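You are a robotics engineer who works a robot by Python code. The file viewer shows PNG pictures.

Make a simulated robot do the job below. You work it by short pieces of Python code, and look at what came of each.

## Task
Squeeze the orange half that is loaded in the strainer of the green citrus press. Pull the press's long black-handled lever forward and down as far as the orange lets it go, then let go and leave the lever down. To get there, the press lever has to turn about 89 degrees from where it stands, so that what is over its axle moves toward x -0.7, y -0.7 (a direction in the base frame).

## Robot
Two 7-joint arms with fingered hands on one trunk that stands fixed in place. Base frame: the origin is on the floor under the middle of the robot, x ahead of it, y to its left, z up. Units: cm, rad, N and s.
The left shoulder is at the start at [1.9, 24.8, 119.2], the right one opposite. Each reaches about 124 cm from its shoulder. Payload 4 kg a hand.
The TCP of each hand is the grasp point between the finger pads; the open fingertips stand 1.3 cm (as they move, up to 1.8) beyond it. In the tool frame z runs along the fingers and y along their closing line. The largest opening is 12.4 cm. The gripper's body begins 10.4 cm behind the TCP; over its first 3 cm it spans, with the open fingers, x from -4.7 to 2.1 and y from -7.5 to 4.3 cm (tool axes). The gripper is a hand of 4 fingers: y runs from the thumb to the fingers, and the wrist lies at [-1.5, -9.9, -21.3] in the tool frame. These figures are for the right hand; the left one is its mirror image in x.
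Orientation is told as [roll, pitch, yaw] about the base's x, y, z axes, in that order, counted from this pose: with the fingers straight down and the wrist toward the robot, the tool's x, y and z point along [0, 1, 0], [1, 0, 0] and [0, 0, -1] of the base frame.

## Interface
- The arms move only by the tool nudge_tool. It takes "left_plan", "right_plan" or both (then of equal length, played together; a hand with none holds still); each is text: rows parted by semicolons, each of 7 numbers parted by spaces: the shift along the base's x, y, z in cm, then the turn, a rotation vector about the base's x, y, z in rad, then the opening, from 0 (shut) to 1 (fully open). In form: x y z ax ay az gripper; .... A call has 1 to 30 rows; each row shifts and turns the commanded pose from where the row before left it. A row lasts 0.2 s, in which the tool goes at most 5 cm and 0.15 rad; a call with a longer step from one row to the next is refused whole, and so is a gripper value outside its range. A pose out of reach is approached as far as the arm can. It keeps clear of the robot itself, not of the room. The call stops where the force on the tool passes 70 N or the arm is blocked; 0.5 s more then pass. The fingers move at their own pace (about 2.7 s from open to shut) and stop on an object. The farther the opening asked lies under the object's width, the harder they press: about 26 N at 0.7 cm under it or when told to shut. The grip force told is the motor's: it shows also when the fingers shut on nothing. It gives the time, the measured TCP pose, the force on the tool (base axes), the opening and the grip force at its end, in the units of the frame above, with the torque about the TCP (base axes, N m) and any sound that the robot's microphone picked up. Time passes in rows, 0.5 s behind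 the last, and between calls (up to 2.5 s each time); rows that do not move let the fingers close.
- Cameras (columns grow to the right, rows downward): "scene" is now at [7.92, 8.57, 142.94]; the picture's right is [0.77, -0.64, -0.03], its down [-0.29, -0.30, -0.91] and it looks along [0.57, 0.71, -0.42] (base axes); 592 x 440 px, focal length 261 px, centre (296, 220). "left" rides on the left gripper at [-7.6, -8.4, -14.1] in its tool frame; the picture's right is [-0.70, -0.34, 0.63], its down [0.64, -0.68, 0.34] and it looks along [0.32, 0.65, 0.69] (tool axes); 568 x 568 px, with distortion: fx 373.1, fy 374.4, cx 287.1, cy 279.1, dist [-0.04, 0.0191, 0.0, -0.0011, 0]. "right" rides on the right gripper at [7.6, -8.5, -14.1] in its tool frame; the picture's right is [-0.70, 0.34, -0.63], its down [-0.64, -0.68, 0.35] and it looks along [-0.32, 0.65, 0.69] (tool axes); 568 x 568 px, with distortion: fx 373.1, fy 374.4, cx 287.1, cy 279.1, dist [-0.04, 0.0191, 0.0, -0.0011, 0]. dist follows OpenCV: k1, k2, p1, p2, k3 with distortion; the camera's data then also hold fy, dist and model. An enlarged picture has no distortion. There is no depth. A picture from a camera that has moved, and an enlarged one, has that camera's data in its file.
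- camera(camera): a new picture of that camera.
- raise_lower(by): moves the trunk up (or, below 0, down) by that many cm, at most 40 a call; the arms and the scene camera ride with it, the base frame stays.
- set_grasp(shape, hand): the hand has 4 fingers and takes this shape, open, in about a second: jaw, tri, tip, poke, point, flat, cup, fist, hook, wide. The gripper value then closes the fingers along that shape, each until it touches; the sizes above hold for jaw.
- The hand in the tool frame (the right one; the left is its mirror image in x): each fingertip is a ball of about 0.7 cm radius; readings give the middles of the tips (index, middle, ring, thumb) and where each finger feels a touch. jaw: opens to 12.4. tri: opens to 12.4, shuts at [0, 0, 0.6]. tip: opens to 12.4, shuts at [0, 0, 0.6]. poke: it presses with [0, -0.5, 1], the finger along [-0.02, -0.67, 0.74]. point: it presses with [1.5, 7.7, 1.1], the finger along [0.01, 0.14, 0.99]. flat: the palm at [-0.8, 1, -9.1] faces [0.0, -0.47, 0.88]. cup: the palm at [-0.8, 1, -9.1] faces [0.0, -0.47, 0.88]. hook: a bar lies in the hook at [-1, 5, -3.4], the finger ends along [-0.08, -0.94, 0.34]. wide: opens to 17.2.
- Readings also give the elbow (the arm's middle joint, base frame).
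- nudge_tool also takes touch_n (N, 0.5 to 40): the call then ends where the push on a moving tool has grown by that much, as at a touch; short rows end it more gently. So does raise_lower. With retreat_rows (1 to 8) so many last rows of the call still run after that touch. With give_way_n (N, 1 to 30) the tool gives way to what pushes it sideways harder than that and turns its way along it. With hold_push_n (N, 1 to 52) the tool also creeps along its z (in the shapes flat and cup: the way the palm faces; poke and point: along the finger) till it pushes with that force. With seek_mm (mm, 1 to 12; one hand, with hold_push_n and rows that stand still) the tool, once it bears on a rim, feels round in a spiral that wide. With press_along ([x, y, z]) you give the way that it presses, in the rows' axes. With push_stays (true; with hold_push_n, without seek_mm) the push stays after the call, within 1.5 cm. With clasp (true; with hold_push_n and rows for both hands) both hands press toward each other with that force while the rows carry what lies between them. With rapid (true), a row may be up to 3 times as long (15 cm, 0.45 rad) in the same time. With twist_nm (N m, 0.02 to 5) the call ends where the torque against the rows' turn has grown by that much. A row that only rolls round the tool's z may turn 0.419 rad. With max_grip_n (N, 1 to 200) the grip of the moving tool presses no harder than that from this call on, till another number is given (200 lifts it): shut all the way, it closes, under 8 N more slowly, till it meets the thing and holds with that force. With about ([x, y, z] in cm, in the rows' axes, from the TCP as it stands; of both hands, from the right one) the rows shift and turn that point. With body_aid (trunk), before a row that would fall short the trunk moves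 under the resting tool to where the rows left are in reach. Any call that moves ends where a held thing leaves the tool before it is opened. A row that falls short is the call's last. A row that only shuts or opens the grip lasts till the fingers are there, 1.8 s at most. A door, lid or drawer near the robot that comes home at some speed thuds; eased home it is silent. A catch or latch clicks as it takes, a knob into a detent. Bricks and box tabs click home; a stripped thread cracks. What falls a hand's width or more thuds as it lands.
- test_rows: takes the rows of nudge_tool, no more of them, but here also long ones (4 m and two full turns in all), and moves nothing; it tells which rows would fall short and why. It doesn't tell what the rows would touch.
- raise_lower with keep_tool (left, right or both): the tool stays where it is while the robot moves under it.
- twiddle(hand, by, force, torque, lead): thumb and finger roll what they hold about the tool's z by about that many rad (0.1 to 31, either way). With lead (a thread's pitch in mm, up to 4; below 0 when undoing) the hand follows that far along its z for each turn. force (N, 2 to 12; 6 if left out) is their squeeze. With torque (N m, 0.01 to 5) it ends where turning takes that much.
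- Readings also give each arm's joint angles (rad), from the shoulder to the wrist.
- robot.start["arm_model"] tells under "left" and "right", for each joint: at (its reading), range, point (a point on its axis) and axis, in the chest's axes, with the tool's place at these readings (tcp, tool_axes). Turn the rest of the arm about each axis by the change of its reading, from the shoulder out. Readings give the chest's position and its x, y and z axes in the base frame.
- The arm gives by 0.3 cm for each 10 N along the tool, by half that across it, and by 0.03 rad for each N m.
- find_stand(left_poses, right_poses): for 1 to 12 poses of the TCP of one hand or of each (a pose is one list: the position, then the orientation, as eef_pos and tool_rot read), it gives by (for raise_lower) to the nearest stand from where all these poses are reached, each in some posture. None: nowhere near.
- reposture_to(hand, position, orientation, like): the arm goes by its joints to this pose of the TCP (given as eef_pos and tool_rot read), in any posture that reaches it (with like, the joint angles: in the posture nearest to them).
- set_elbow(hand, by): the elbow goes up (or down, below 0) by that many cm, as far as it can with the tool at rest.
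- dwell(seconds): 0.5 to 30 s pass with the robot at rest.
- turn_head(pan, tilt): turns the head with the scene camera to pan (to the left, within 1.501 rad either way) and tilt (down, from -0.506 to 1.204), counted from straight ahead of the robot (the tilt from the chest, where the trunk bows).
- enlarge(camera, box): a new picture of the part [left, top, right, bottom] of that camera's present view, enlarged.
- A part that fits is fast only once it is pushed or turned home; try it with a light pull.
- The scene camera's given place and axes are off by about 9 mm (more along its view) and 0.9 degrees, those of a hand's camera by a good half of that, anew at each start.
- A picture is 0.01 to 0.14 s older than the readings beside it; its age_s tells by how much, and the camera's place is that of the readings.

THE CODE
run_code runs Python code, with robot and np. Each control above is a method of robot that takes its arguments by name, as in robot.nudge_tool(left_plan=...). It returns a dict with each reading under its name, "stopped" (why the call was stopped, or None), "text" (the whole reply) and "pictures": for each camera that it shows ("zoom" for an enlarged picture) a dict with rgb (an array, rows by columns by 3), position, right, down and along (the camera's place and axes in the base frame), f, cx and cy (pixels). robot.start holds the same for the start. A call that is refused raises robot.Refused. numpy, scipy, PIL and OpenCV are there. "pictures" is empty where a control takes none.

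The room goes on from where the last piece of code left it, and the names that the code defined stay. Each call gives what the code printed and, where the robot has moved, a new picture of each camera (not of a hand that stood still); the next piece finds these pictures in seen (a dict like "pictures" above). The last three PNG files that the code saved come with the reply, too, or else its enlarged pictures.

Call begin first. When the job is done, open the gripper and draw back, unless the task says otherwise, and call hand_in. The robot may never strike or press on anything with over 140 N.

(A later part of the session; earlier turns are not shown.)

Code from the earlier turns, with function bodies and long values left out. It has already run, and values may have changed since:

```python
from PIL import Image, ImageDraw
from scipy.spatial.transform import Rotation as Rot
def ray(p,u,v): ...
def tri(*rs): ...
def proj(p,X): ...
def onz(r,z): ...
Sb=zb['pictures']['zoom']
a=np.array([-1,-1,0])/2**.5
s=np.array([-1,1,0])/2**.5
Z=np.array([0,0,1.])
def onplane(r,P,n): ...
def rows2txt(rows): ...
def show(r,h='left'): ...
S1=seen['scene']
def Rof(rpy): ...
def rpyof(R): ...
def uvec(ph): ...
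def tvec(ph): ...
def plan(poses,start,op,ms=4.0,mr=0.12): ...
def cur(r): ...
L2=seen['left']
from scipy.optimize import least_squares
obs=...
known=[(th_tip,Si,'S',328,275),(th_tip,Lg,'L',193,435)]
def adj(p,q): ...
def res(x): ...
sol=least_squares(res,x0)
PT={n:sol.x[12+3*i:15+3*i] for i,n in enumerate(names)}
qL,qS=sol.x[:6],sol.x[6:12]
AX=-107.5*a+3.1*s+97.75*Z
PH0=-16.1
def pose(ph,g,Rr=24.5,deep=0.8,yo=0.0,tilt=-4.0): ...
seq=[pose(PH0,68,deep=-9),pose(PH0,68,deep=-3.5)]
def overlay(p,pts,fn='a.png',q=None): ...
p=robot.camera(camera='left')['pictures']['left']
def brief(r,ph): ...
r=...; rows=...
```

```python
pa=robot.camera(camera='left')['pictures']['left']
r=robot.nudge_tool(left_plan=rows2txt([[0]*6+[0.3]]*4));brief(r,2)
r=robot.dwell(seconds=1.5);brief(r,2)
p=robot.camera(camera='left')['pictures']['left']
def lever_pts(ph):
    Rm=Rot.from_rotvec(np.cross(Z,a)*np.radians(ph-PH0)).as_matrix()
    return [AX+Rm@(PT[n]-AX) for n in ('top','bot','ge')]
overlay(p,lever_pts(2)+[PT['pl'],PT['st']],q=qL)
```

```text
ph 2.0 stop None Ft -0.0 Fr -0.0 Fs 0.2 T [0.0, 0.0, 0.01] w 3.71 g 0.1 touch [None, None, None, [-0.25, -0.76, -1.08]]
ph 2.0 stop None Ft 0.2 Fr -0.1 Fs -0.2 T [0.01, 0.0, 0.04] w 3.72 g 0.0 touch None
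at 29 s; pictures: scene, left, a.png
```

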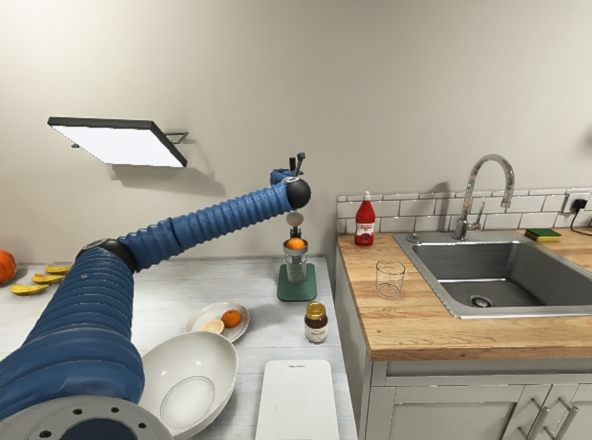

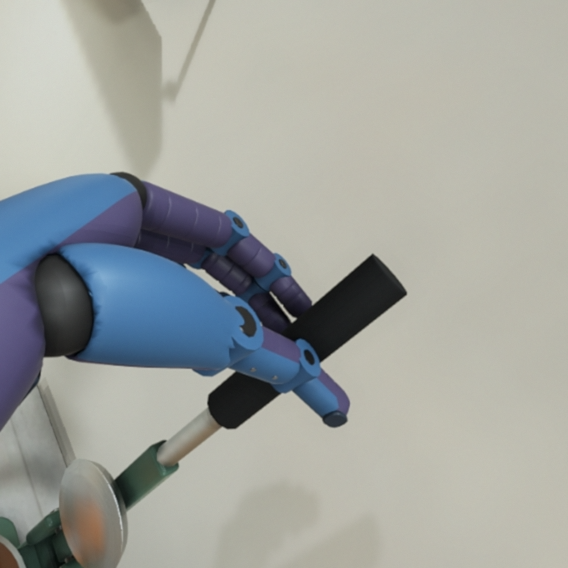

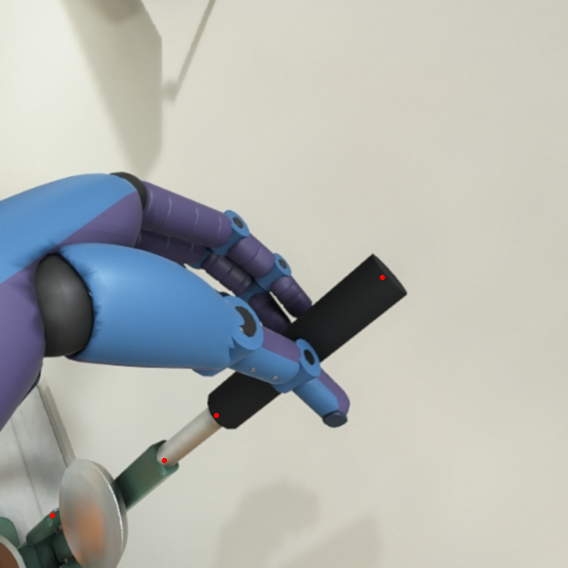

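```python
X,e=tri(ray(adj(L2,qL),143,8),ray(adj(S1,qS),186,166));print('lamp low',X,e,X@a,X@s)
Y=onplane(ray(adj(S1,qS),153,121),X,s);print('lamp hi',Y,Y@a,Y@s)
print('wall brk',tri(ray(adj(L2,qL),203,110),ray(adj(p,qL),168,100)))
seq=[pose(1.5,68),pose(1.5,30),pose(1.5,-10),pose(20,-10),pose(40,-10),pose(55,-10),pose(73,-10)]
rows=plan(seq,cur(r),0.5,ms=100,mr=10)
print(robot.test_rows(left_plan=rows2txt(rows))['text'])
for P,R in seq:
    W=P+R@np.array([1.5,-9.9,-21.3]);print('wrist',W,W@a,W@s)
```

```text
lamp low [ 49.7   115.717 124.266] [0.18, 0.18] -116.96745851615587 46.680696967344666
lamp hi [ 37.451 103.468 141.963] -99.644539482561 46.68069696734466
wall brk (array([ 59.029, 112.505, 119.217]), [0.09, 0.09])
every row is in reach
left fingertips at the last pose, as now bent (base frame): [[58.7, 60.5, 107.2], [59.8, 61.6, 106.6], [60.6, 63.1, 106.0], [57.3, 60.1, 102.0]]
wrist [ 58.335  60.599 121.734] -84.09898187087414 1.6003150048150157
wrist [ 50.971  73.462 121.564] -87.98750013318907 15.903520777580992
wrist [ 53.458  88.825 121.013] -100.60931789948614 25.007675895652877
wrist [ 48.491  83.857 117.624] -93.58393611708738 25.00767589565288
wrist [ 44.278  79.644 111.666] -87.62572067704869 25.007675895652874
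wrist [ 42.21   77.576 106.048] -84.70112076580915 25.00767589565288
wrist [41.185 76.552 98.597] -83.25267491887465 25.007675895652884
at 29 s; pictures: scene
```

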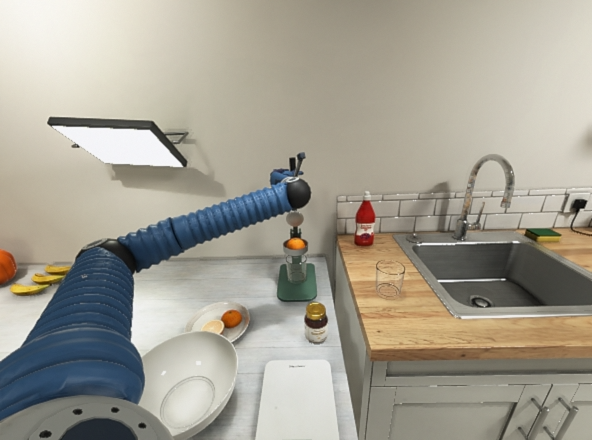

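```python
r=robot.nudge_tool(left_plan=rows2txt([[0]*6+[0.45]]*2))
seq=[pose(1.5,g,deep=0.8) for g in (60,45,30,15,0,-12,-22)]
rows=plan(seq,cur(r),0.45,ms=1,mr=0.09)
print(len(rows),robot.test_rows(left_plan=rows2txt(rows))['text'])
r=robot.nudge_tool(left_plan=rows2txt(rows),touch_n=5);show(r);brief(r,1.5)
p=robot.camera(camera='left')['pictures']['left']
overlay(p,lever_pts(1.5)+[PT['pl'],PT['st']],q=qL)
```

```text
19 every row is in reach
left fingertips at the last pose, as now bent (base frame): [[77.3, 77.9, 122.7], [77.2, 77.8, 121.0], [77.1, 78.3, 119.3], [70.8, 75.0, 122.2]]
stopped: None | t 36.4
   eef_pos [73.83, 77.13, 122.1]
   tool_rot [-1.592, 0.048, 0.405]
   contact_force [-0.5, 0.4, -0.2]
   ft_torque [-0.02, 0.02, -0.02]
   width 5.59
   grasp_force 0.0
   joint angles [0.62, 1.314, -0.197, 1.216, 2.527, -0.867, 0.426]
   elbow [12.62, 75.06, 109.53]
ph 1.5 stop None Ft 0.1 Fr -0.2 Fs 0.6 T [-0.02, 0.02, -0.02] w 5.59 g 0.0 touch None
at 36 s; pictures: scene, left, a.png
```

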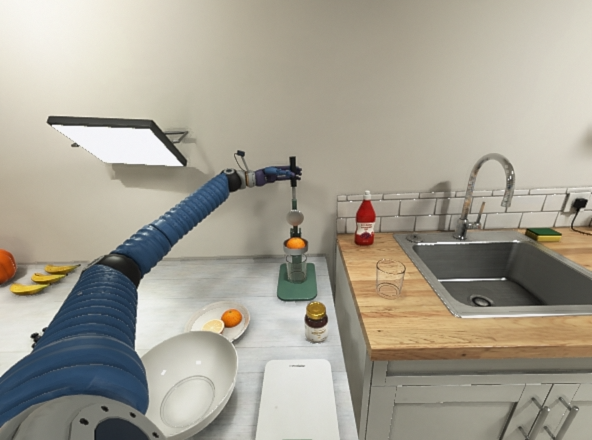

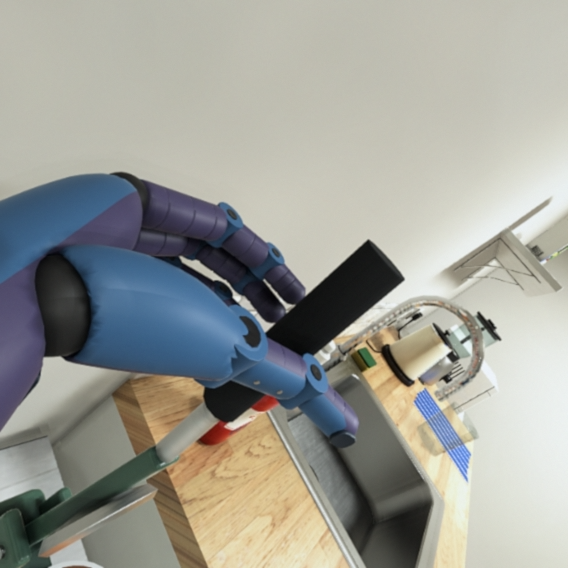

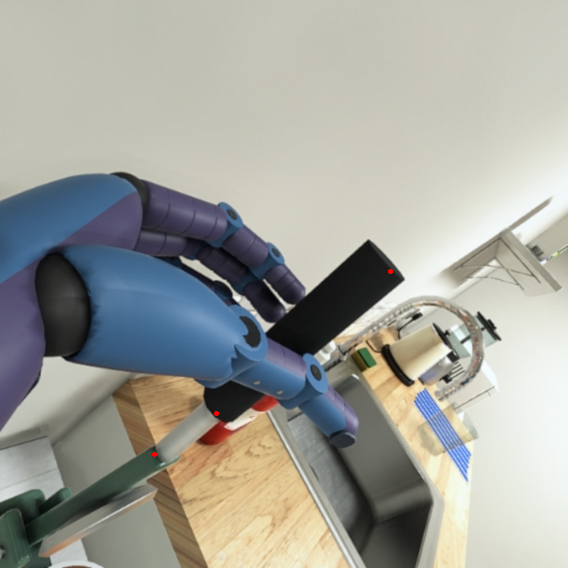

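```python
rows=plan([pose(1.2,-22,deep=1.0)],cur(r),0.45)+[[0]*7]*4
r=robot.nudge_tool(left_plan=rows2txt(rows),max_grip_n=10);brief(r,1.5)
for ph in (8,16,25,34):
    rows=plan([pose(ph-4,-22,deep=1.0),pose(ph,-22,deep=1.0)],cur(r),0.0,ms=0.7,mr=0.03)+[[0]*7]*3
    r=robot.nudge_tool(left_plan=rows2txt(rows),touch_n=14);brief(r,ph);print('   ',r['left_elbow'],r['left_joint angles'])
    if r['stopped']:break
```

```text
ph 1.5 stop None Ft 0.3 Fr 0.3 Fs -1.6 T [-0.02, -0.03, 0.02] w 1.96 g 10.3 touch [[-0.91, 1.14, -0.45], [0.92, 0.83, -0.08], [2.55, 1.04, -0.42], [-0.35, -0.78, -1.52]]
ph 8.0 stop None Ft -0.1 Fr -0.2 Fs -4.4 T [-0.05, -0.01, -0.02] w 1.87 g 10.1 touch [[-0.84, 1.19, -0.46], [0.93, 0.91, -0.13], [2.54, 1.24, -0.31], [-0.3, -0.69, -1.52]]
    [10.67, 74.86, 107.07] [0.419, 1.288, 0.037, 1.319, 2.468, -0.833, 0.368]
ph 16.0 stop None Ft -0.3 Fr 0.2 Fs -6.1 T [-0.05, -0.03, -0.04] w 1.83 g 10.5 touch [[-0.91, 1.25, -0.39], [0.8, 0.86, -0.12], [2.53, 1.11, -0.29], [-0.28, -0.7, -1.55]]
    [8.96, 73.66, 103.2] [0.269, 1.208, 0.26, 1.424, 2.367, -0.831, 0.298]
ph 25.0 stop None Ft -0.1 Fr -0.3 Fs -7.0 T [-0.04, -0.04, -0.02] w 1.79 g 10.1 touch [[-0.91, 1.17, -0.23], [0.79, 0.9, -0.09], [2.54, 1.2, -0.27], [-0.29, -0.74, -1.5]]
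    [7.48, 72.74, 98.51] [0.15, 1.131, 0.417, 1.536, 2.304, -0.824, 0.19]
ph 34.0 stop None Ft -0.3 Fr -0.1 Fs -6.9 T [-0.01, -0.04, -0.07] w 1.78 g 10.0 touch [[-0.92, 1.16, -0.27], [0.89, 0.93, -0.04], [2.59, 1.12, -0.3], [-0.27, -0.63, -1.48]]
    [6.1, 71.11, 95.32] [0.082, 1.058, 0.513, 1.618, 2.265, -0.831, 0.058]
at 48 s; pictures: scene, left
```

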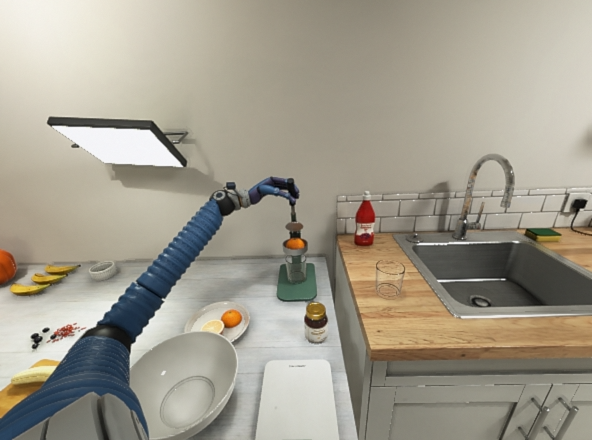

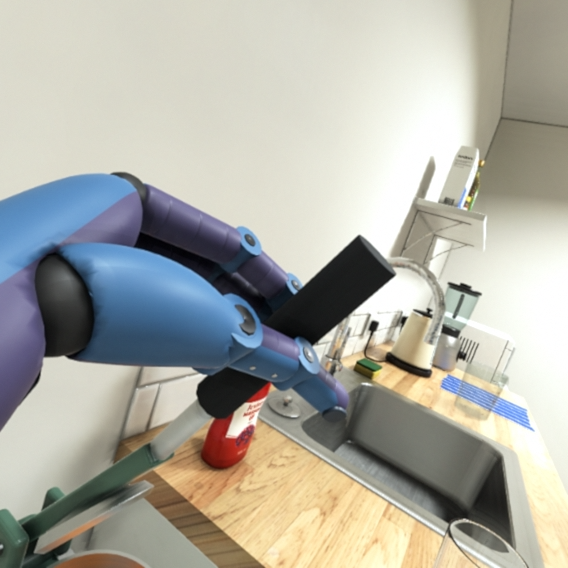

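```python
r=robot.set_elbow(hand='left',by=25);brief(r,34);show(r)
r=robot.nudge_tool(left_plan=rows2txt([list(-0.2*s)+[0,0,0,0]]+[[0]*7]*3));brief(r,34);show(r)
```

```text
ph 34.0 stop None Ft -0.8 Fr -1.2 Fs -6.9 T [-0.05, -0.03, -0.07] w 1.77 g 9.9 touch [[-0.92, 1.19, -0.32], [0.94, 0.87, -0.12], [2.59, 1.13, -0.29], [-0.3, -0.68, -1.57]]
stopped: None | t 49.8
   eef_pos [64.46, 67.91, 118.05]
   tool_rot [-1.357, -0.483, 0.348]
   contact_force [5.8, -3.9, -0.5]
   ft_torque [-0.05, -0.03, -0.07]
   width 1.77
   grasp_force 9.9
   joint angles [-0.333, 1.316, 0.593, 1.618, 2.847, -0.651, -0.337]
   elbow [0.72, 75.68, 107.68]
ph 34.0 stop None Ft -1.2 Fr -0.9 Fs -7.4 T [-0.03, -0.01, -0.04] w 1.77 g 9.7 touch [[-0.91, 1.22, -0.34], [0.91, 0.88, -0.14], [2.57, 1.23, -0.25], [-0.39, -0.73, -1.46]]
stopped: None | t 50.6
   eef_pos [64.69, 67.58, 118.04]
   tool_rot [-1.354, -0.482, 0.347]
   contact_force [6.2, -4.4, 0.2]
   ft_torque [-0.03, -0.01, -0.04]
   width 1.77
   grasp_force 9.7
   joint angles [-0.307, 1.311, 0.576, 1.62, 2.826, -0.649, -0.323]
   elbow [0.97, 75.57, 107.45]
at 51 s; pictures: scene
```

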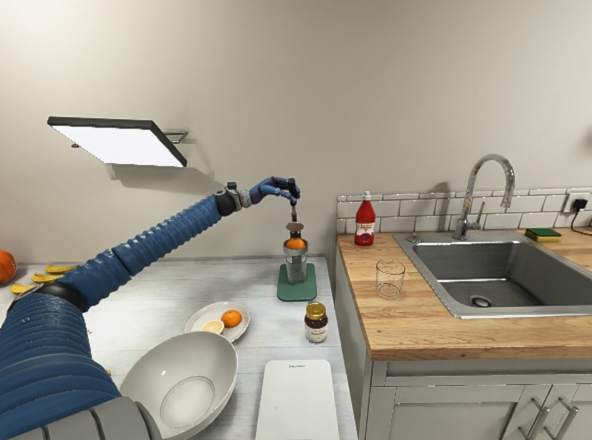

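```python
r=robot.nudge_tool(left_plan=rows2txt([[0]*6+[0.36]]*4));brief(r,34)
r=robot.dwell(seconds=1.5);brief(r,34)
p=robot.camera(camera='left')['pictures']['left']
overlay(p,lever_pts(34)+[PT['pl'],PT['st']],q=qL)
M=robot.start['arm_model']['left']
def fk(q,rr):
    C=np.array(rr['chest axes']).T;c0=np.array(rr['chest position'])
    Rm=np.eye(3);t=np.zeros(3);pts=[]
    for i in range(7):
        ax=np.array(M['axis'][i]);pt=np.array(M['point'][i])
        pts.append(Rm@pt+t)
        Ri=Rot.from_rotvec(ax*(q[i]-M['at'][i])).as_matrix()
        t=Rm@(pt-Ri@pt)+t;Rm=Rm@Ri
    P=Rm@np.array(M['tcp'])+t;R=Rm@np.array(M['tool_axes']).T
    return c0+C@P,C@R,[c0+C@x for x in pts]
P,R,pts=fk(r['left_joint angles'],r);print(P,rpyof(R),pts[3],r['left_eef_pos'],r['left_tool_rot'],r['left_elbow'])
lo,hi=np.array(M['range']).T
def ik(P,R,q0,rr,ez):
    def f(q):
        p_,R_,pts=fk(q,rr)
        return np.r_[p_-P,30*Rot.from_matrix(R_@R.T).as_rotvec(),0.05*(pts[3][2]-ez)]
    so=least_squares(f,np.clip(q0,lo+1e-3,hi-1e-3),bounds=(lo,hi))
    return so.x,np.linalg.norm(so.fun[:6]),fk(so.x,rr)[2]
for ph,g,dp in [(34,-22,1),(34,-45,1),(34,-62,1),(34,-62,8),(55,-62,8),(73,-62,8),(55,-22,1),(73,-22,1),(73,-45,1)]:
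    q,e,pts=ik(*pose(ph,g,deep=dp),r['left_joint angles'],r,115)
    print(ph,g,dp,q,round(e,2),pts[3],pts[5])
```

```text
ph 34.0 stop None Ft 1.5 Fr 0.5 Fs 4.2 T [0.02, 0.04, -0.04] w 5.3 g 0.1 touch [None, None, None, [-0.35, -1.98, -1.23]]
ph 34.0 stop None Ft 1.7 Fr 1.4 Fs 5.6 T [-0.01, 0.04, -0.02] w 5.32 g 0.1 touch [None, None, None, [-0.28, -1.87, -1.14]]
[ 64.218  67.318 118.576] [-1.35  -0.487  0.347] [  0.901  75.679 107.206] [64.52, 67.71, 118.03] [-1.354, -0.482, 0.347] [0.87, 75.79, 107.06]
34 -22 1 [-0.302  1.319  0.547  1.603  2.862 -0.652 -0.355] 0.03 [  1.093  75.755 107.52 ] [ 47.749  84.037 116.011]
34 -45 1 [ 0.474  1.462 -0.275  1.36   2.862 -1.105 -0.332] 0.0 [  7.866  76.506 114.48 ] [ 54.059  88.678 120.45 ]
34 -62 1 [-1.152  1.719  1.255  1.224  2.862 -1.378 -0.357] 2.59 [ 12.642  75.843 122.06 ] [ 58.739  89.243 125.68 ]
34 -62 8 [-1.152  1.66   1.218  1.42   2.862 -1.235 -0.359] 2.26 [  9.842  76.412 120.811] [ 57.464  83.305 122.283]
55 -62 8 [-0.108  1.49   0.181  1.624  2.661 -1.079 -0.611] 0.0 [  4.925  76.806 115.   ] [ 53.011  78.616 116.39 ]
73 -62 8 [-0.789  1.466  0.741  1.757  2.584 -0.871 -0.914] 0.0 [  1.497  76.893 115.   ] [ 49.437  75.042 111.019]
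55 -22 1 [-0.388  1.167  0.619  1.747  2.862 -0.669 -0.79 ] 0.06 [ -3.089  73.564 100.976] [ 43.803  80.093 109.698]
73 -22 1 [-0.385  1.055  0.576  1.785  2.862 -0.754 -1.187] 0.07 [-5.208 71.127 95.982] [ 41.895  78.187 102.983]
73 -45 1 [-0.912  1.369  0.92   1.742  2.862 -0.83  -1.112] 0.01 [ -3.018  76.444 112.813] [ 44.993  79.61  111.262]
at 59 s; pictures: scene, left, a.png
```

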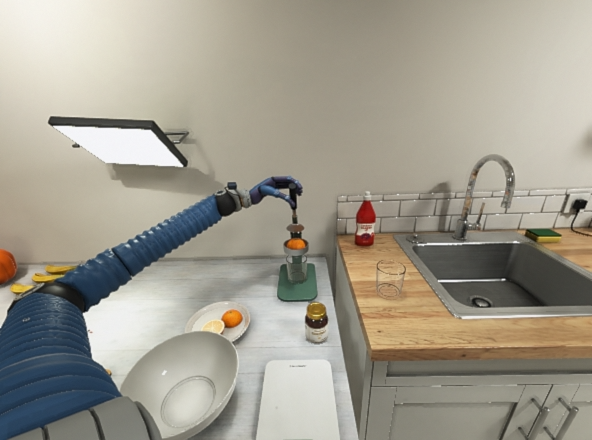

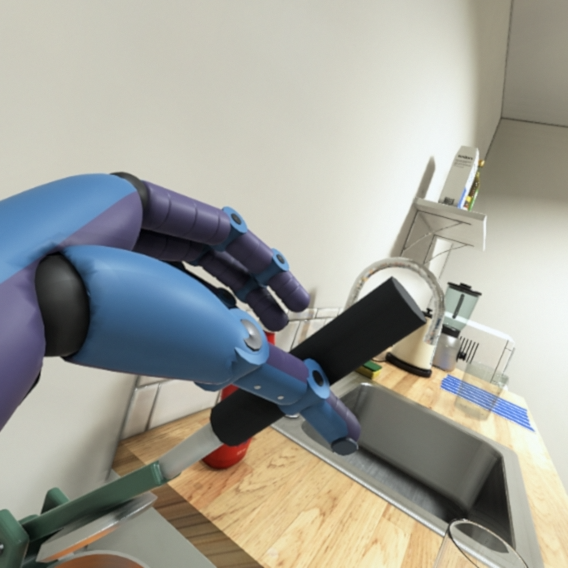

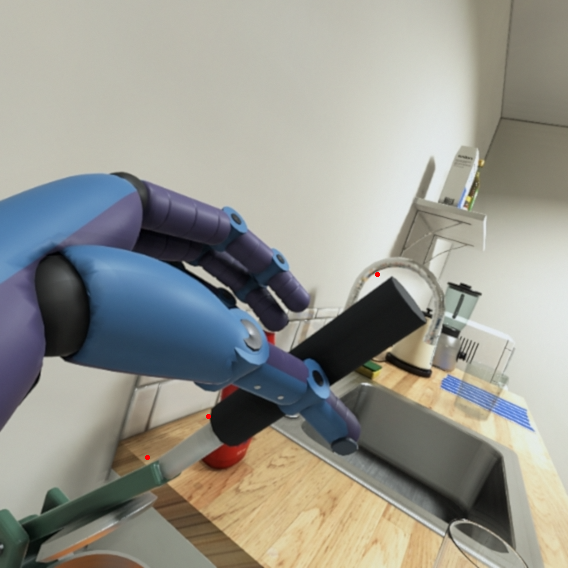

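```python
rows=plan([pose(36,-22,deep=0.5)],cur(r),0.0,ms=0.4)+[[0]*7]*4
r=robot.nudge_tool(left_plan=rows2txt(rows),max_grip_n=5);brief(r,36);show(r)
for up in (0,12):
    rr=dict(r);rr['chest position']=np.array(r['chest position'])+[0,0,up]
    for ph,g,dp in [(36,-22,1),(45,-32,1),(55,-42,1),(60,-45,1),(60,-62,8),(73,-62,8),(73,-45,1)]:
        q,e,pts=ik(*pose(ph,g,deep=dp),r['left_joint angles'],rr,115)
        print(up,ph,g,dp,q,round(e,2),pts[3],pts[5])
```

```text
ph 36.0 stop None Ft 1.6 Fr 0.0 Fs 1.2 T [0.04, 0.01, -0.03] w 3.01 g 4.6 touch [None, None, None, [-0.1, -2.57, -0.18]]
stopped: None | t 63.2
   eef_pos [63.91, 67.81, 117.6]
   tool_rot [-1.347, -0.513, 0.343]
   contact_force [-2.7, 1.2, -0.7]
   ft_torque [0.04, 0.01, -0.03]
   width 3.01
   grasp_force 4.6
   joint angles [-0.234, 1.25, 0.559, 1.627, 2.721, -0.679, -0.281]
   elbow [0.95, 74.92, 104.37]
0 36 -22 1 [-0.321  1.304  0.567  1.621  2.862 -0.65  -0.395] 0.03 [  0.619  75.563 106.933] [ 47.304  83.594 115.503]
0 45 -32 1 [-0.383  1.34   0.586  1.61   2.862 -0.811 -0.551] 0.02 [  0.615  75.969 108.768] [ 47.629  83.817 115.524]
0 55 -42 1 [-0.61   1.402  0.731  1.625  2.862 -0.91  -0.734] 0.01 [  0.265  76.563 112.408] [ 47.86   82.983 115.718]
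0 60 -45 1 [-0.785  1.416  0.863  1.651  2.862 -0.912 -0.833] 0.0 [ -0.32   76.701 113.785] [ 47.492  82.112 115.275]
0 60 -62 8 [-0.378  1.485  0.42   1.668  2.635 -1.024 -0.692] 0.0 [  3.764  76.827 115.   ] [ 51.899  77.506 115.062]
0 73 -62 8 [-0.784  1.464  0.737  1.757  2.583 -0.872 -0.915] 0.0 [  1.494  76.858 115.   ] [ 49.435  75.042 111.019]
0 73 -45 1 [-0.911  1.368  0.918  1.742  2.862 -0.831 -1.113] 0.01 [ -3.015  76.407 112.841] [ 44.992  79.611 111.262]
12 36 -22 1 [-0.223  1.179  0.386  1.574  2.862 -0.7   -0.558] 0.01 [  0.351  73.473 112.268] [ 47.306  83.595 115.479]
12 45 -32 1 [-0.262  1.234  0.363  1.563  2.862 -0.843 -0.714] 0.0 [  0.424  74.394 114.835] [ 47.628  83.818 115.498]
12 55 -42 1 [-0.262  1.238  0.357  1.58   2.713 -0.952 -0.792] 0.0 [  0.487  74.45  115.   ] [ 47.859  82.985 115.708]
12 60 -45 1 [-0.292  1.236  0.371  1.604  2.664 -0.961 -0.855] 0.0 [ -0.031  74.432 115.   ] [ 47.491  82.113 115.27 ]
12 60 -62 8 [-0.065  1.254  0.123  1.62   2.403 -1.08  -0.699] 0.0 [  3.858  74.433 115.   ] [ 51.899  77.506 115.062]
12 73 -62 8 [-0.214  1.253  0.167  1.689  2.357 -0.927 -0.926] 0.0 [  1.463  74.468 115.   ] [ 49.435  75.042 111.019]
12 73 -45 1 [-0.44   1.221  0.417  1.676  2.7   -0.874 -1.163] 0.0 [ -2.703  74.254 115.   ] [ 44.991  79.613 111.254]
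at 63 s; pictures: scene, left
```

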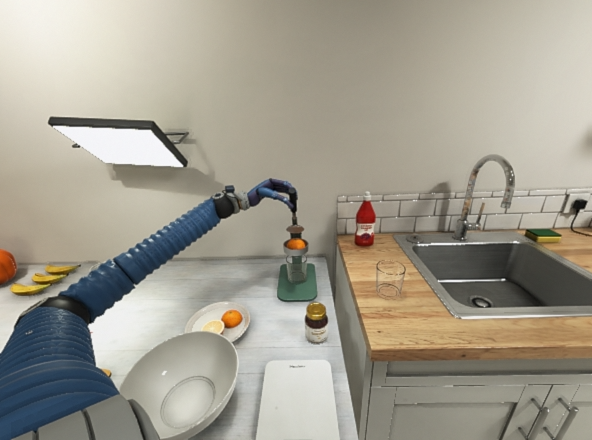

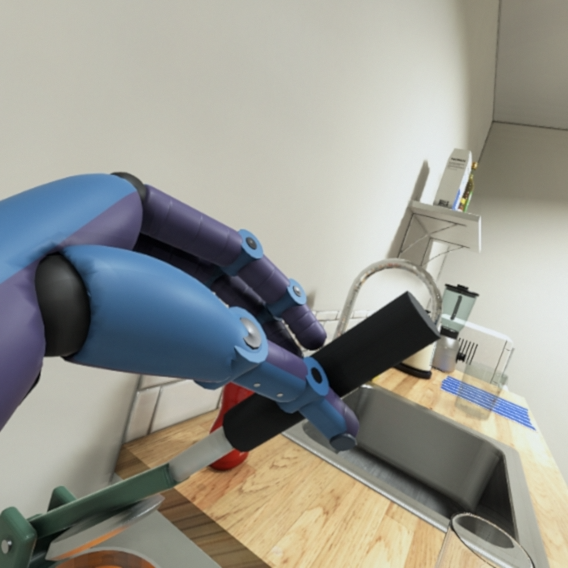

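```python
print(r['left_fingertips'])
r=robot.nudge_tool(left_plan=rows2txt([[0]*7]*6),max_grip_n=10);brief(r,36);print(r['left_fingertips'])
def fit_ph(p,uv,idx=0,q=qL):
    pp=adj(p,q)
    phs=np.arange(-20,90,0.1)
    e=[np.linalg.norm(proj(pp,lever_pts(x)[idx])-uv) for x in phs]
    i=int(np.argmin(e));return round(phs[i],1),round(e[i],1)
print(fit_ph(seen['left'],np.array([424,316])),fit_ph(seen['left'],np.array([176,472]),2))
```

```text
[[-0.85, 0.41, 0.46], [0.86, 0.51, 0.37], [2.56, 0.5, 0.04], [0.03, -3.88, 0.63]]
ph 36.0 stop None Ft 1.3 Fr 0.9 Fs 3.4 T [0.03, -0.04, -0.03] w 2.73 g 5.0 touch [None, None, [2.6, -0.15, 0.23], [-0.12, -2.54, -0.13]]
[[-0.74, 0.4, 0.27], [0.86, 0.42, 0.37], [2.48, 0.38, 0.1], [0.01, -3.6, 0.6]]
(np.float64(39.7), np.float64(9.3)) (np.float64(40.2), np.float64(11.0))
at 65 s; pictures: scene
```

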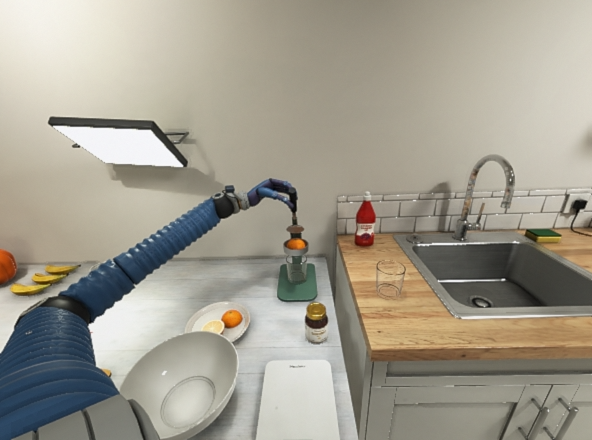

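```python
rows=plan([pose(39.5,-24,deep=0.9)],cur(r),0.0,ms=0.3)+[[0]*7]*4
r=robot.nudge_tool(left_plan=rows2txt(rows),touch_n=12);brief(r,39.5);print(r['left_fingertips'])
r=robot.raise_lower(by=11,keep_tool='left');brief(r,39.5);print(r['text'])
```

```text
ph 39.5 stop None Ft 0.9 Fr 0.7 Fs 8.3 T [0.1, 0.0, -0.15] w 2.82 g 5.3 touch [None, None, [2.57, -0.21, 0.09], [-0.07, -2.44, -0.35]]
[[-0.74, 0.4, 0.27], [0.86, 0.42, 0.37], [2.48, 0.35, -0.02], [0.11, -3.69, 0.6]]
ph 39.5 stop None Ft 1.1 Fr 0.8 Fs 8.4 T [0.03, 0.04, -0.12] w 2.82 g 4.8 touch [None, None, [2.63, -0.21, 0.05], [-0.08, -2.48, -0.3]]
clock: 69.4
left_eef_pos: [62.85, 66.43, 116.28]
left_tool_rot: [-1.281, -0.563, 0.281]
left_contact_force: [-6.9, 5.0, -0.1]
left_ft_torque: [0.03, 0.04, -0.12]
left_width: 2.82
left_grasp_force: 4.8
left_shape: jaw
left_fingertips: [[-0.74, 0.4, 0.27], [0.86, 0.42, 0.37], [2.48, 0.35, -0.02], [-0.03, -3.76, 0.63]]
left_touch: [-, -, [2.63, -0.21, 0.05], [-0.08, -2.48, -0.3]]
left_joint angles: [-0.091, 0.998, 0.454, 1.593, 2.443, -0.829, -0.323]
left_elbow: [1.75, 69.48, 103.41]
right_eef_pos: [63.18, 3.06, 152.16]
right_tool_rot: [-0.002, 0.003, 0.0]
right_contact_force: [0.1, -0.9, 1.1]
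right_ft_torque: [0.04, 0.01, 0.02]
right_width: 12.38
right_grasp_force: 0.2
right_shape: jaw
right_fingertips: [[0.77, 6.93, 0.43], [-0.97, 6.89, 0.57], [-2.59, 6.99, -0.08], [-0.05, -6.84, 0.16]]
right_joint angles: [2.075, 0.412, -1.318, 1.679, -1.682, 1.775, -1.902]
right_elbow: [43.6, -42.68, 154.83]
trunk travel left (down, up): [-45.9, 1.9]
chest position: [-2.56, 0.64, 130.17]
chest axes: [[1.0, 0.0, -0.0039], [0.0, 1.0, -0.0044], [0.0039, 0.0044, 1.0]]
head pan, tilt: [0.799, 0.351]
at 69 s; pictures: scene, right, left
```

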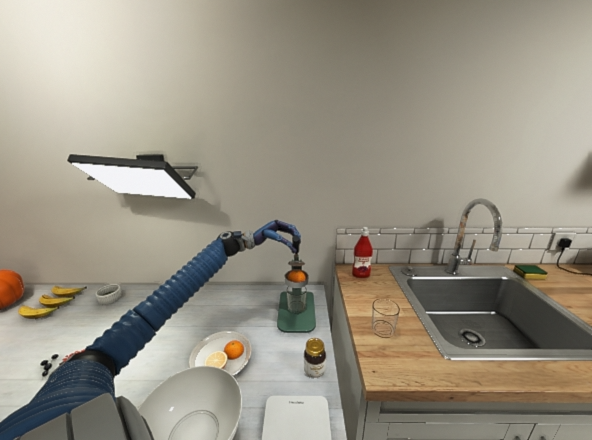

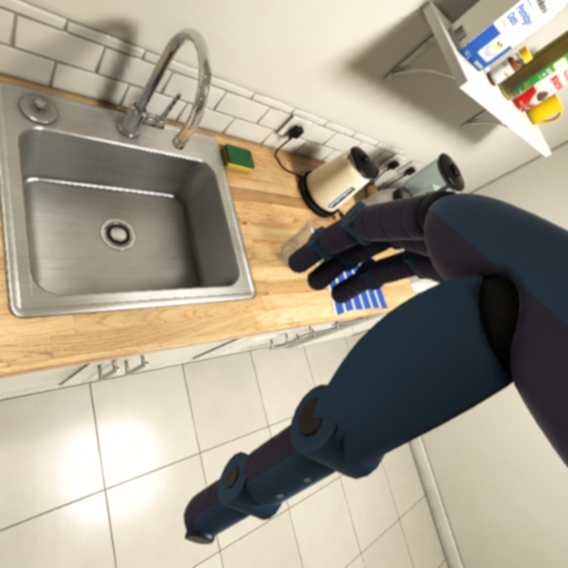

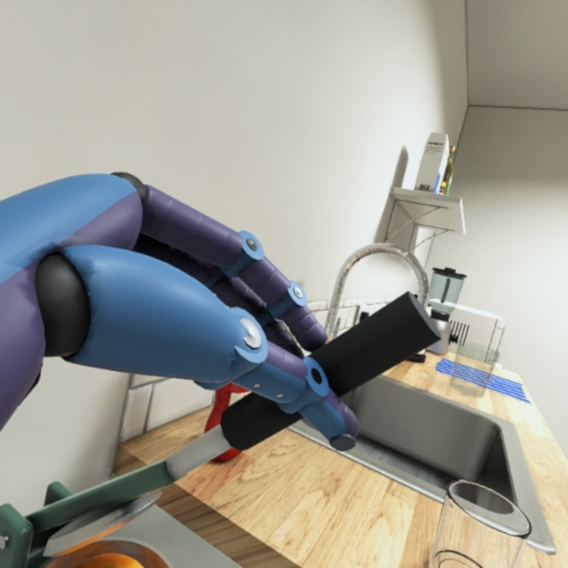

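```python
def hp(ph,g=-24,ds=0.35):
    P,R=pose(ph,g,deep=0.9);return P+ds*s,R
r=robot.nudge_tool(left_plan=rows2txt(plan([hp(39.5)],cur(r),0.0)+[[0]*7]*3));brief(r,43)
for ph in (43,47,50,53):
    r=robot.set_elbow(hand='left',by=12)
    rows=plan([hp(ph)],cur(r),0.0,ms=0.4,mr=0.03)+[[0]*7]*3
    r=robot.nudge_tool(left_plan=rows2txt(rows),touch_n=10);brief(r,ph+3.8);print('   ',r['left_elbow'],r['left_joint angles'])
    F=np.array(r.get('left_mean force',r['left_contact_force']))
    if r['stopped'] or F@tvec(ph+4)<-2:break
```

```text
ph 43.0 stop None Ft 0.7 Fr 0.9 Fs 8.1 T [0.09, 0.02, -0.12] w 2.82 g 4.6 touch [None, None, [2.55, -0.21, 0.12], [-0.12, -2.51, -0.33]]
ph 46.8 stop None Ft 1.2 Fr 1.2 Fs 6.7 T [0.08, 0.04, -0.07] w 2.82 g 4.5 touch [None, None, [2.63, -0.06, 0.05], [-0.21, -2.49, -0.28]]
    [-0.53, 71.53, 107.01] [-0.215, 1.079, 0.44, 1.616, 2.667, -0.759, -0.546]
ph 50.8 stop None Ft 1.1 Fr 1.8 Fs 8.3 T [0.11, 0.05, -0.11] w 2.84 g 5.3 touch [None, None, [2.61, -0.21, 0.06], [-0.23, -2.57, -0.23]]
    [-1.29, 71.14, 106.57] [-0.241, 1.068, 0.447, 1.634, 2.684, -0.763, -0.634]
ph 53.8 stop None Ft 1.2 Fr 1.6 Fs 6.2 T [0.06, 0.04, -0.1] w 2.83 g 4.8 touch [None, None, [2.64, -0.09, 0.1], [-0.23, -2.53, -0.3]]
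    [-2.43, 70.71, 106.13] [-0.258, 1.052, 0.45, 1.644, 2.71, -0.775, -0.721]
ph 56.8 stop None Ft 1.3 Fr 1.3 Fs 8.8 T [0.17, 0.04, -0.09] w 2.86 g 4.7 touch [None, None, [2.55, -0.23, 0.08], [-0.17, -2.56, -0.39]]
    [-2.52, 70.28, 105.24] [-0.269, 1.033, 0.459, 1.665, 2.69, -0.773, -0.766]
at 80 s; pictures: scene, left
```

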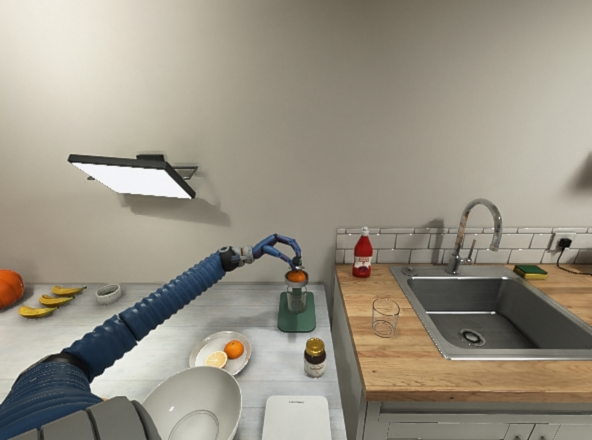

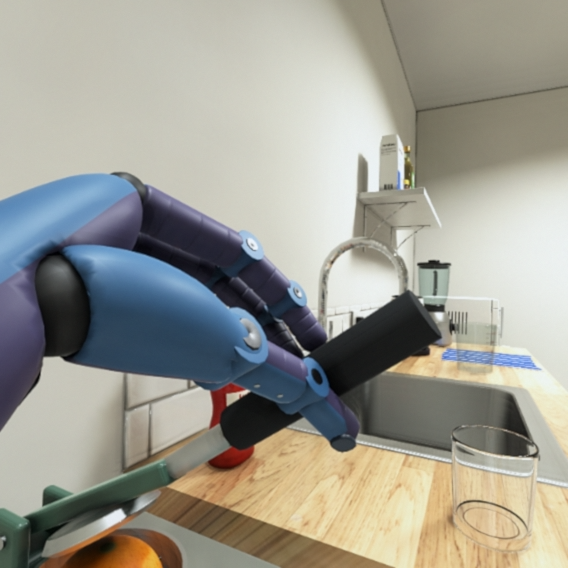

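```python
for ph in (55,57,59,61,63):
    if r['left_elbow'][2]<106: r=robot.set_elbow(hand='left',by=10)
    rows=plan([hp(ph,ds=0.5)],cur(r),0.0,ms=0.3,mr=0.03)+[[0]*7]*3
    r=robot.nudge_tool(left_plan=rows2txt(rows),touch_n=10);brief(r,ph+3.8);print('   ',r['left_elbow'],r['left_joint angles'])
    F=np.array(r.get('left_mean force',r['left_contact_force']))
    if r['stopped'] or F@tvec(ph+4)<-1:break
z=robot.enlarge(camera='scene',box=[255,235,340,340])
```

```text
ph 58.8 stop None Ft 0.4 Fr 0.5 Fs 2.6 T [0.04, -0.07, -0.02] w 2.69 g 10.5 touch [[-0.68, -0.27, 0.27], [0.93, -0.2, 0.38], [2.6, 0.05, 0.11], [-0.11, -2.4, -0.14]]
    [-3.3, 69.87, 104.41] [-0.288, 1.014, 0.469, 1.676, 2.716, -0.775, -0.834]
ph 60.8 stop None Ft 0.9 Fr 1.7 Fs 2.3 T [0.04, -0.05, -0.05] w 2.33 g 10.1 touch [[-0.72, -0.36, 0.41], [0.86, -0.15, 0.53], [2.62, -0.1, 0.18], [-0.06, -2.59, 0.2]]
    [-3.86, 69.78, 104.66] [-0.3, 1.016, 0.471, 1.672, 2.723, -0.789, -0.874]
ph 62.8 stop None Ft -1.3 Fr -2.4 Fs 8.7 T [0.18, 0.0, -0.11] w 2.4 g 10.3 touch [[-0.5, -0.58, 0.48], [1.05, -0.33, 0.48], [2.6, -0.28, 0.18], [0.09, -2.61, 0.24]]
    [-4.05, 69.05, 103.6] [-0.297, 0.988, 0.482, 1.689, 2.679, -0.799, -0.888]
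at 88 s; pictures: scene, left, 085_zoom.png
```

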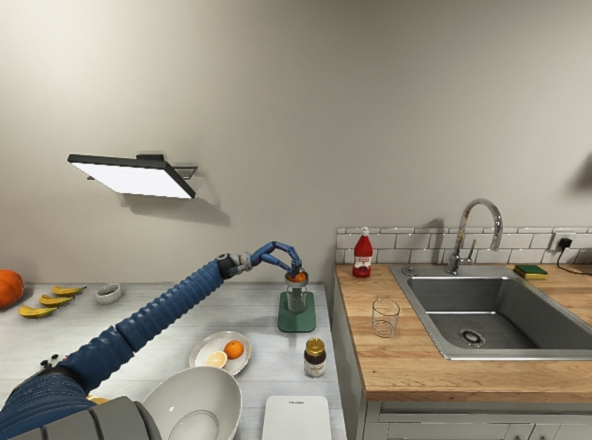

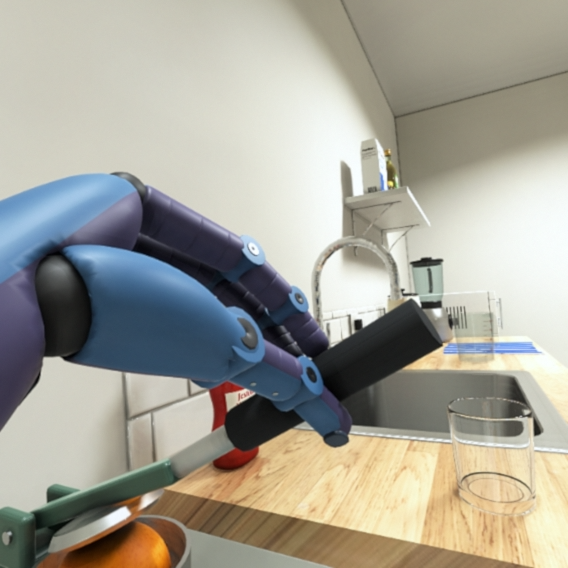

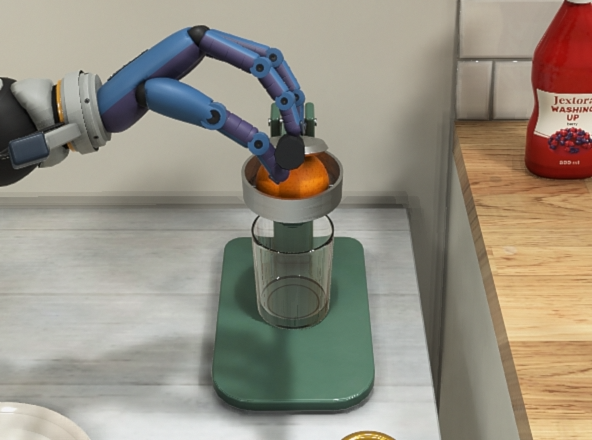

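```python
r=robot.nudge_tool(left_plan=rows2txt([[0]*6+[0.3]]*2+[[0]*6+[0.5]]*2+[[0]*6+[0.8]]*3));brief(r,63)
r=robot.set_elbow(hand='left',by=10);show(r)
z=robot.enlarge(camera='left',box=[0,400,230,568]);Lk=z['pictures']['zoom']
p=robot.camera(camera='left')['pictures']['left']
overlay(p,lever_pts(63)+[PT['pl'],PT['st']],q=qL)
Image.fromarray(Lk['rgb']).save('b.png')
```

```text
ph 63.0 stop None Ft 0.3 Fr -0.0 Fs 0.4 T [-0.02, -0.01, 0.02] w 9.86 g 0.1 touch None
stopped: None | t 95.2
   eef_pos [58.71, 62.9, 109.86]
   tool_rot [-1.035, -0.846, 0.127]
   contact_force [-0.2, 0.1, -0.3]
   ft_torque [0.05, -0.03, 0.02]
   width 9.86
   grasp_force 0.1
   joint angles [-0.377, 1.059, 0.466, 1.688, 2.85, -0.766, -1.023]
   elbow [-4.81, 71.07, 107.04]
at 95 s; pictures: scene, left, a.png, b.png
```

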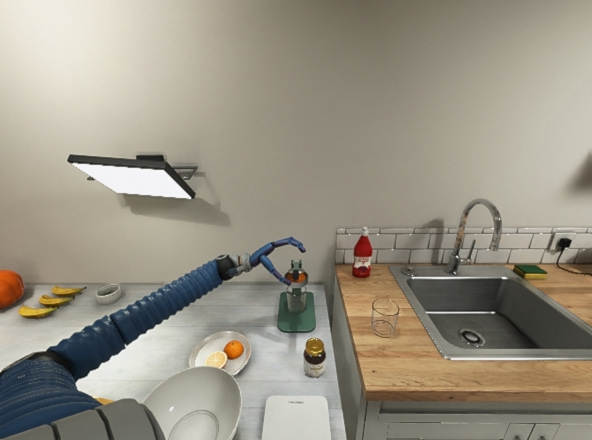

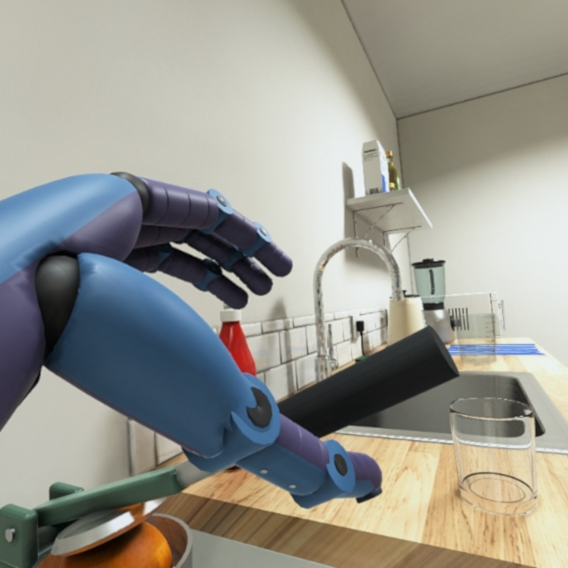

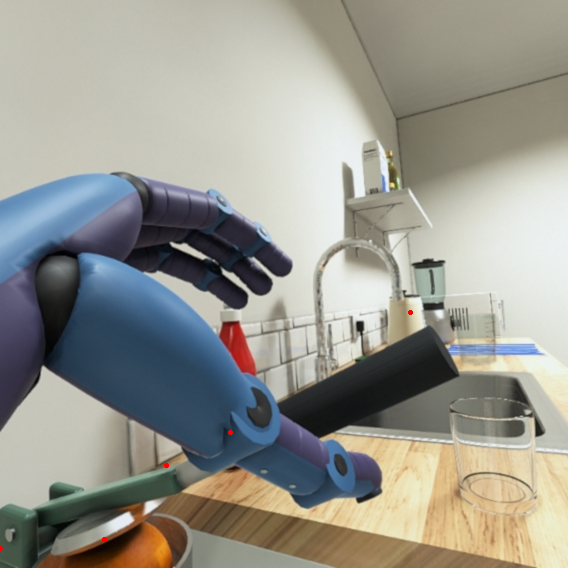

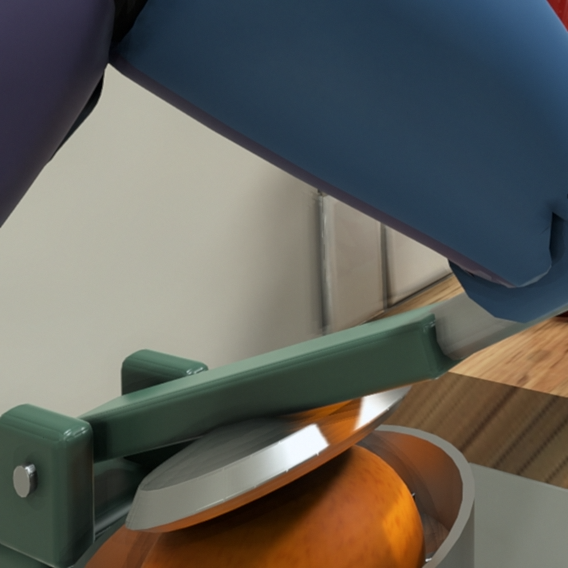

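```python
L5=p
print(fit_ph(L5,np.array([443,350])),fit_ph(L5,np.array([180,477]),2))
zs=robot.enlarge(camera='scene',box=[255,235,340,340]);Ss=zs['pictures']['zoom']
X,e=tri(ray(adj(Lk,qL),24,481),ray(adj(Ss,qS),269,121));print('pin',X,e,X@a,X@s,PT['pl'])
# old base outline re-projected
old=[(201,400),(210,420),(228,428),(360,427),(378,419),(385,400),(376,264),(366,258),(228,257),(218,263)]
base=[onz(ray(adj(Sb,qS),u,v),80.3) for u,v in old]
print(np.array([[b@a,b@s] for b in base]))
overlay(Ss,base+[PT['pl'],PT['pro']]+lever_pts(66)[:1],q=qS)
```

```text
(np.float64(66.5), np.float64(8.8)) (np.float64(66.4), np.float64(8.6))
pin [71.458 78.916 98.582] [0.25, 0.25] -106.33050952409167 5.27407207602721 [72.178 79.779 97.791]
[[ -90.332   10.239]
 [ -87.896    9.294]
 [ -87.012    7.802]
 [ -87.664   -2.455]
 [ -88.694   -3.881]
 [ -91.069   -4.526]
 [-111.446   -4.545]
 [-112.491   -3.63 ]
 [-112.185    9.666]
 [-111.061   10.55 ]]
at 95 s; pictures: a.png
```

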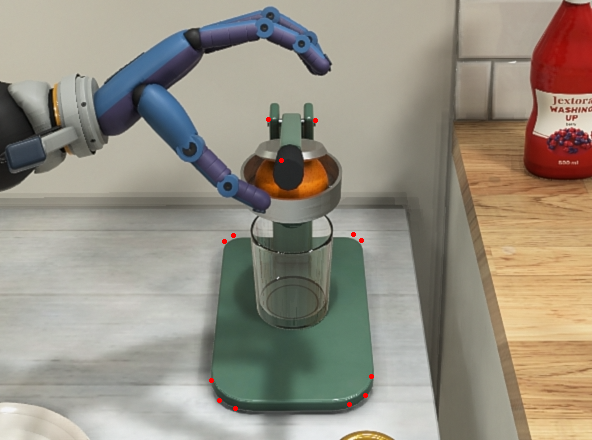

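```python
Pc,Rc=cur(r)
known+= [(Pc+Rc@np.array(r['left_fingertips'][3]),Ss,'S',260,202)]
obs['pl']+=[(Lk,'L',24,481),(Ss,'S',269,121)]
obs['pro']+=[(Ss,'S',315,121)]
obs['top2']=[(L5,'L',443,350),(Ss,'S',289,175)]
obs['ge2']=[(Lk,'L',441,345)]
names=list(obs)
def res2(x):
    out=list(res(x));P={n:x[12+3*i:15+3*i] for i,n in enumerate(names)}
    out.append((np.linalg.norm(P['top2']-P['ge2'])-np.linalg.norm(P['top']-P['ge']))/0.05)
    out.append(((P['top2']-P['ge2'])@s)/0.3)
    return np.array(out)
x0=np.concatenate([sol.x,lever_pts(66)[0],lever_pts(66)[2]])
sol2=least_squares(res2,x0);print(sol2.cost,sol2.x[:12])
PT2={n:sol2.x[12+3*i:15+3*i] for i,n in enumerate(names)}
for n,P in PT2.items(): print(n,P,round(P@a,2),round(P@s,2))
ang=lambda d:np.degrees(np.arctan2(d@a,d[2]))
print('by lever dir',ang(PT2['top']-PT2['ge']),ang(PT2['top2']-PT2['ge2']))
print('by axle',ang(PT2['top']-PT2['pl']),ang(PT2['top2']-PT2['pl']), np.hypot((PT2['top']-PT2['pl'])@a,(PT2['top']-PT2['pl'])[2]),np.hypot((PT2['top2']-PT2['pl'])@a,(PT2['top2']-PT2['pl'])[2]))
```

```text
15.113977352663367 [ 0.297  0.391  0.147 -0.006 -0.005 -0.002 -0.279 -0.008  0.96  -0.007 -0.005  0.007]
top [ 79.583  84.018 126.705] -115.68 3.14
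bot [ 76.994  81.371 116.691] -111.98 3.09
ge [ 76.117  80.437 111.753] -110.7 3.05
pl [71.81 79.4  98.51] -106.92 5.37
pri [74.28  77.021 98.389] -106.99 1.94
pro [75.29  76.168 98.302] -107.1 0.62
st [68.529 72.885 99.111] -99.99 3.08
corner [91.053 77.243 79.823] -119.0 -9.76
top2 [ 54.399  58.428 110.062] -79.78 2.85
ge2 [ 64.07   68.716 103.036] -93.89 3.29
by lever dir -18.43088970722773 63.53563984410472
by axle -17.262496929261633 66.94431043006566 29.5249013536207 29.496248473811107
at 95 s; pictures: none, as the robot has not moved
```

```python
qL,qS=sol2.x[:6],sol2.x[6:12]
AX2=-107.0*a+3.0*s+98.4*Z
def rotL(d): return Rot.from_rotvec(np.cross(Z,a)*np.radians(d)).as_matrix()
T2=PT2['top2'].copy();T2+=(3.0-T2@s)*s
LD=64.0
def pose2(d,g,h,back=4.8):
    # d: further turn from now (deg); h: handle axis point in tool frame
    u=uvec(LD+d);t=tvec(LD+d);g=np.radians(g)
    x=-u;z=-s*np.cos(g)-t*np.sin(g);y=np.cross(z,x);R=np.array([x,y,z]).T
    H=AX2+rotL(d)@(T2-AX2)-back*u
    return H-R@np.array(h),R
Pc,Rc=cur(r);print('handle in tool',Rc.T@(T2-4.8*uvec(LD)-Pc))
seq=[pose2(0,-35,[0,-1.0,0.8]),pose2(0,-50,[0,-0.5,1.5]),pose2(0,-62,[0,-0.5,2.5]),pose2(0,-62,[0.8,-2,6])]
rows=plan(seq,cur(r),0.9,ms=1,mr=0.07)
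print(len(rows),robot.test_rows(left_plan=rows2txt(rows))['text'])
r=robot.nudge_tool(left_plan=rows2txt(rows),touch_n=5);show(r)
if not r['stopped']:
    r=robot.set_elbow(hand='left',by=10)
    r=robot.set_grasp(shape='flat',hand='left');show(r);print(r['left_fingertips'])
z=robot.enlarge(camera='scene',box=[225,200,345,340])
```

```text
handle in tool [-0.473 -2.434  1.034]
15 every row is in reach
left fingertips at the last pose, as now bent (base frame): [[62.1, 60.0, 116.5], [63.2, 61.1, 115.8], [64.3, 62.3, 115.5], [53.9, 66.0, 111.4]]
stopped: None | t 99.9
   eef_pos [58.42, 63.5, 114.12]
   tool_rot [-0.508, -0.437, -0.556]
   contact_force [0.1, 0.3, -0.5]
   ft_torque [0.02, 0.0, 0.02]
   width 11.09
   grasp_force 0.1
   joint angles [-0.239, 1.391, 0.361, 1.595, 2.468, -1.126, -0.737]
   elbow [2.35, 76.0, 122.07]
stopped: None | t 103.7
   eef_pos [58.22, 63.64, 114.25]
   tool_rot [-0.508, -0.437, -0.556]
   contact_force [-0.6, 0.3, 0.0]
   ft_torque [-0.01, 0.02, -0.01]
   width 11.63
   grasp_force 0.1
   joint angles [-0.759, 1.499, 0.73, 1.593, 2.655, -1.045, -0.88]
   elbow [1.92, 76.57, 128.67]
[[-1.14, 11.69, -2.39], [1.14, 12.75, -1.76], [3.3, 11.84, -2.11], [-5.43, 7.34, -5.19]]
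at 104 s; pictures: scene, left, 097_zoom.png
```

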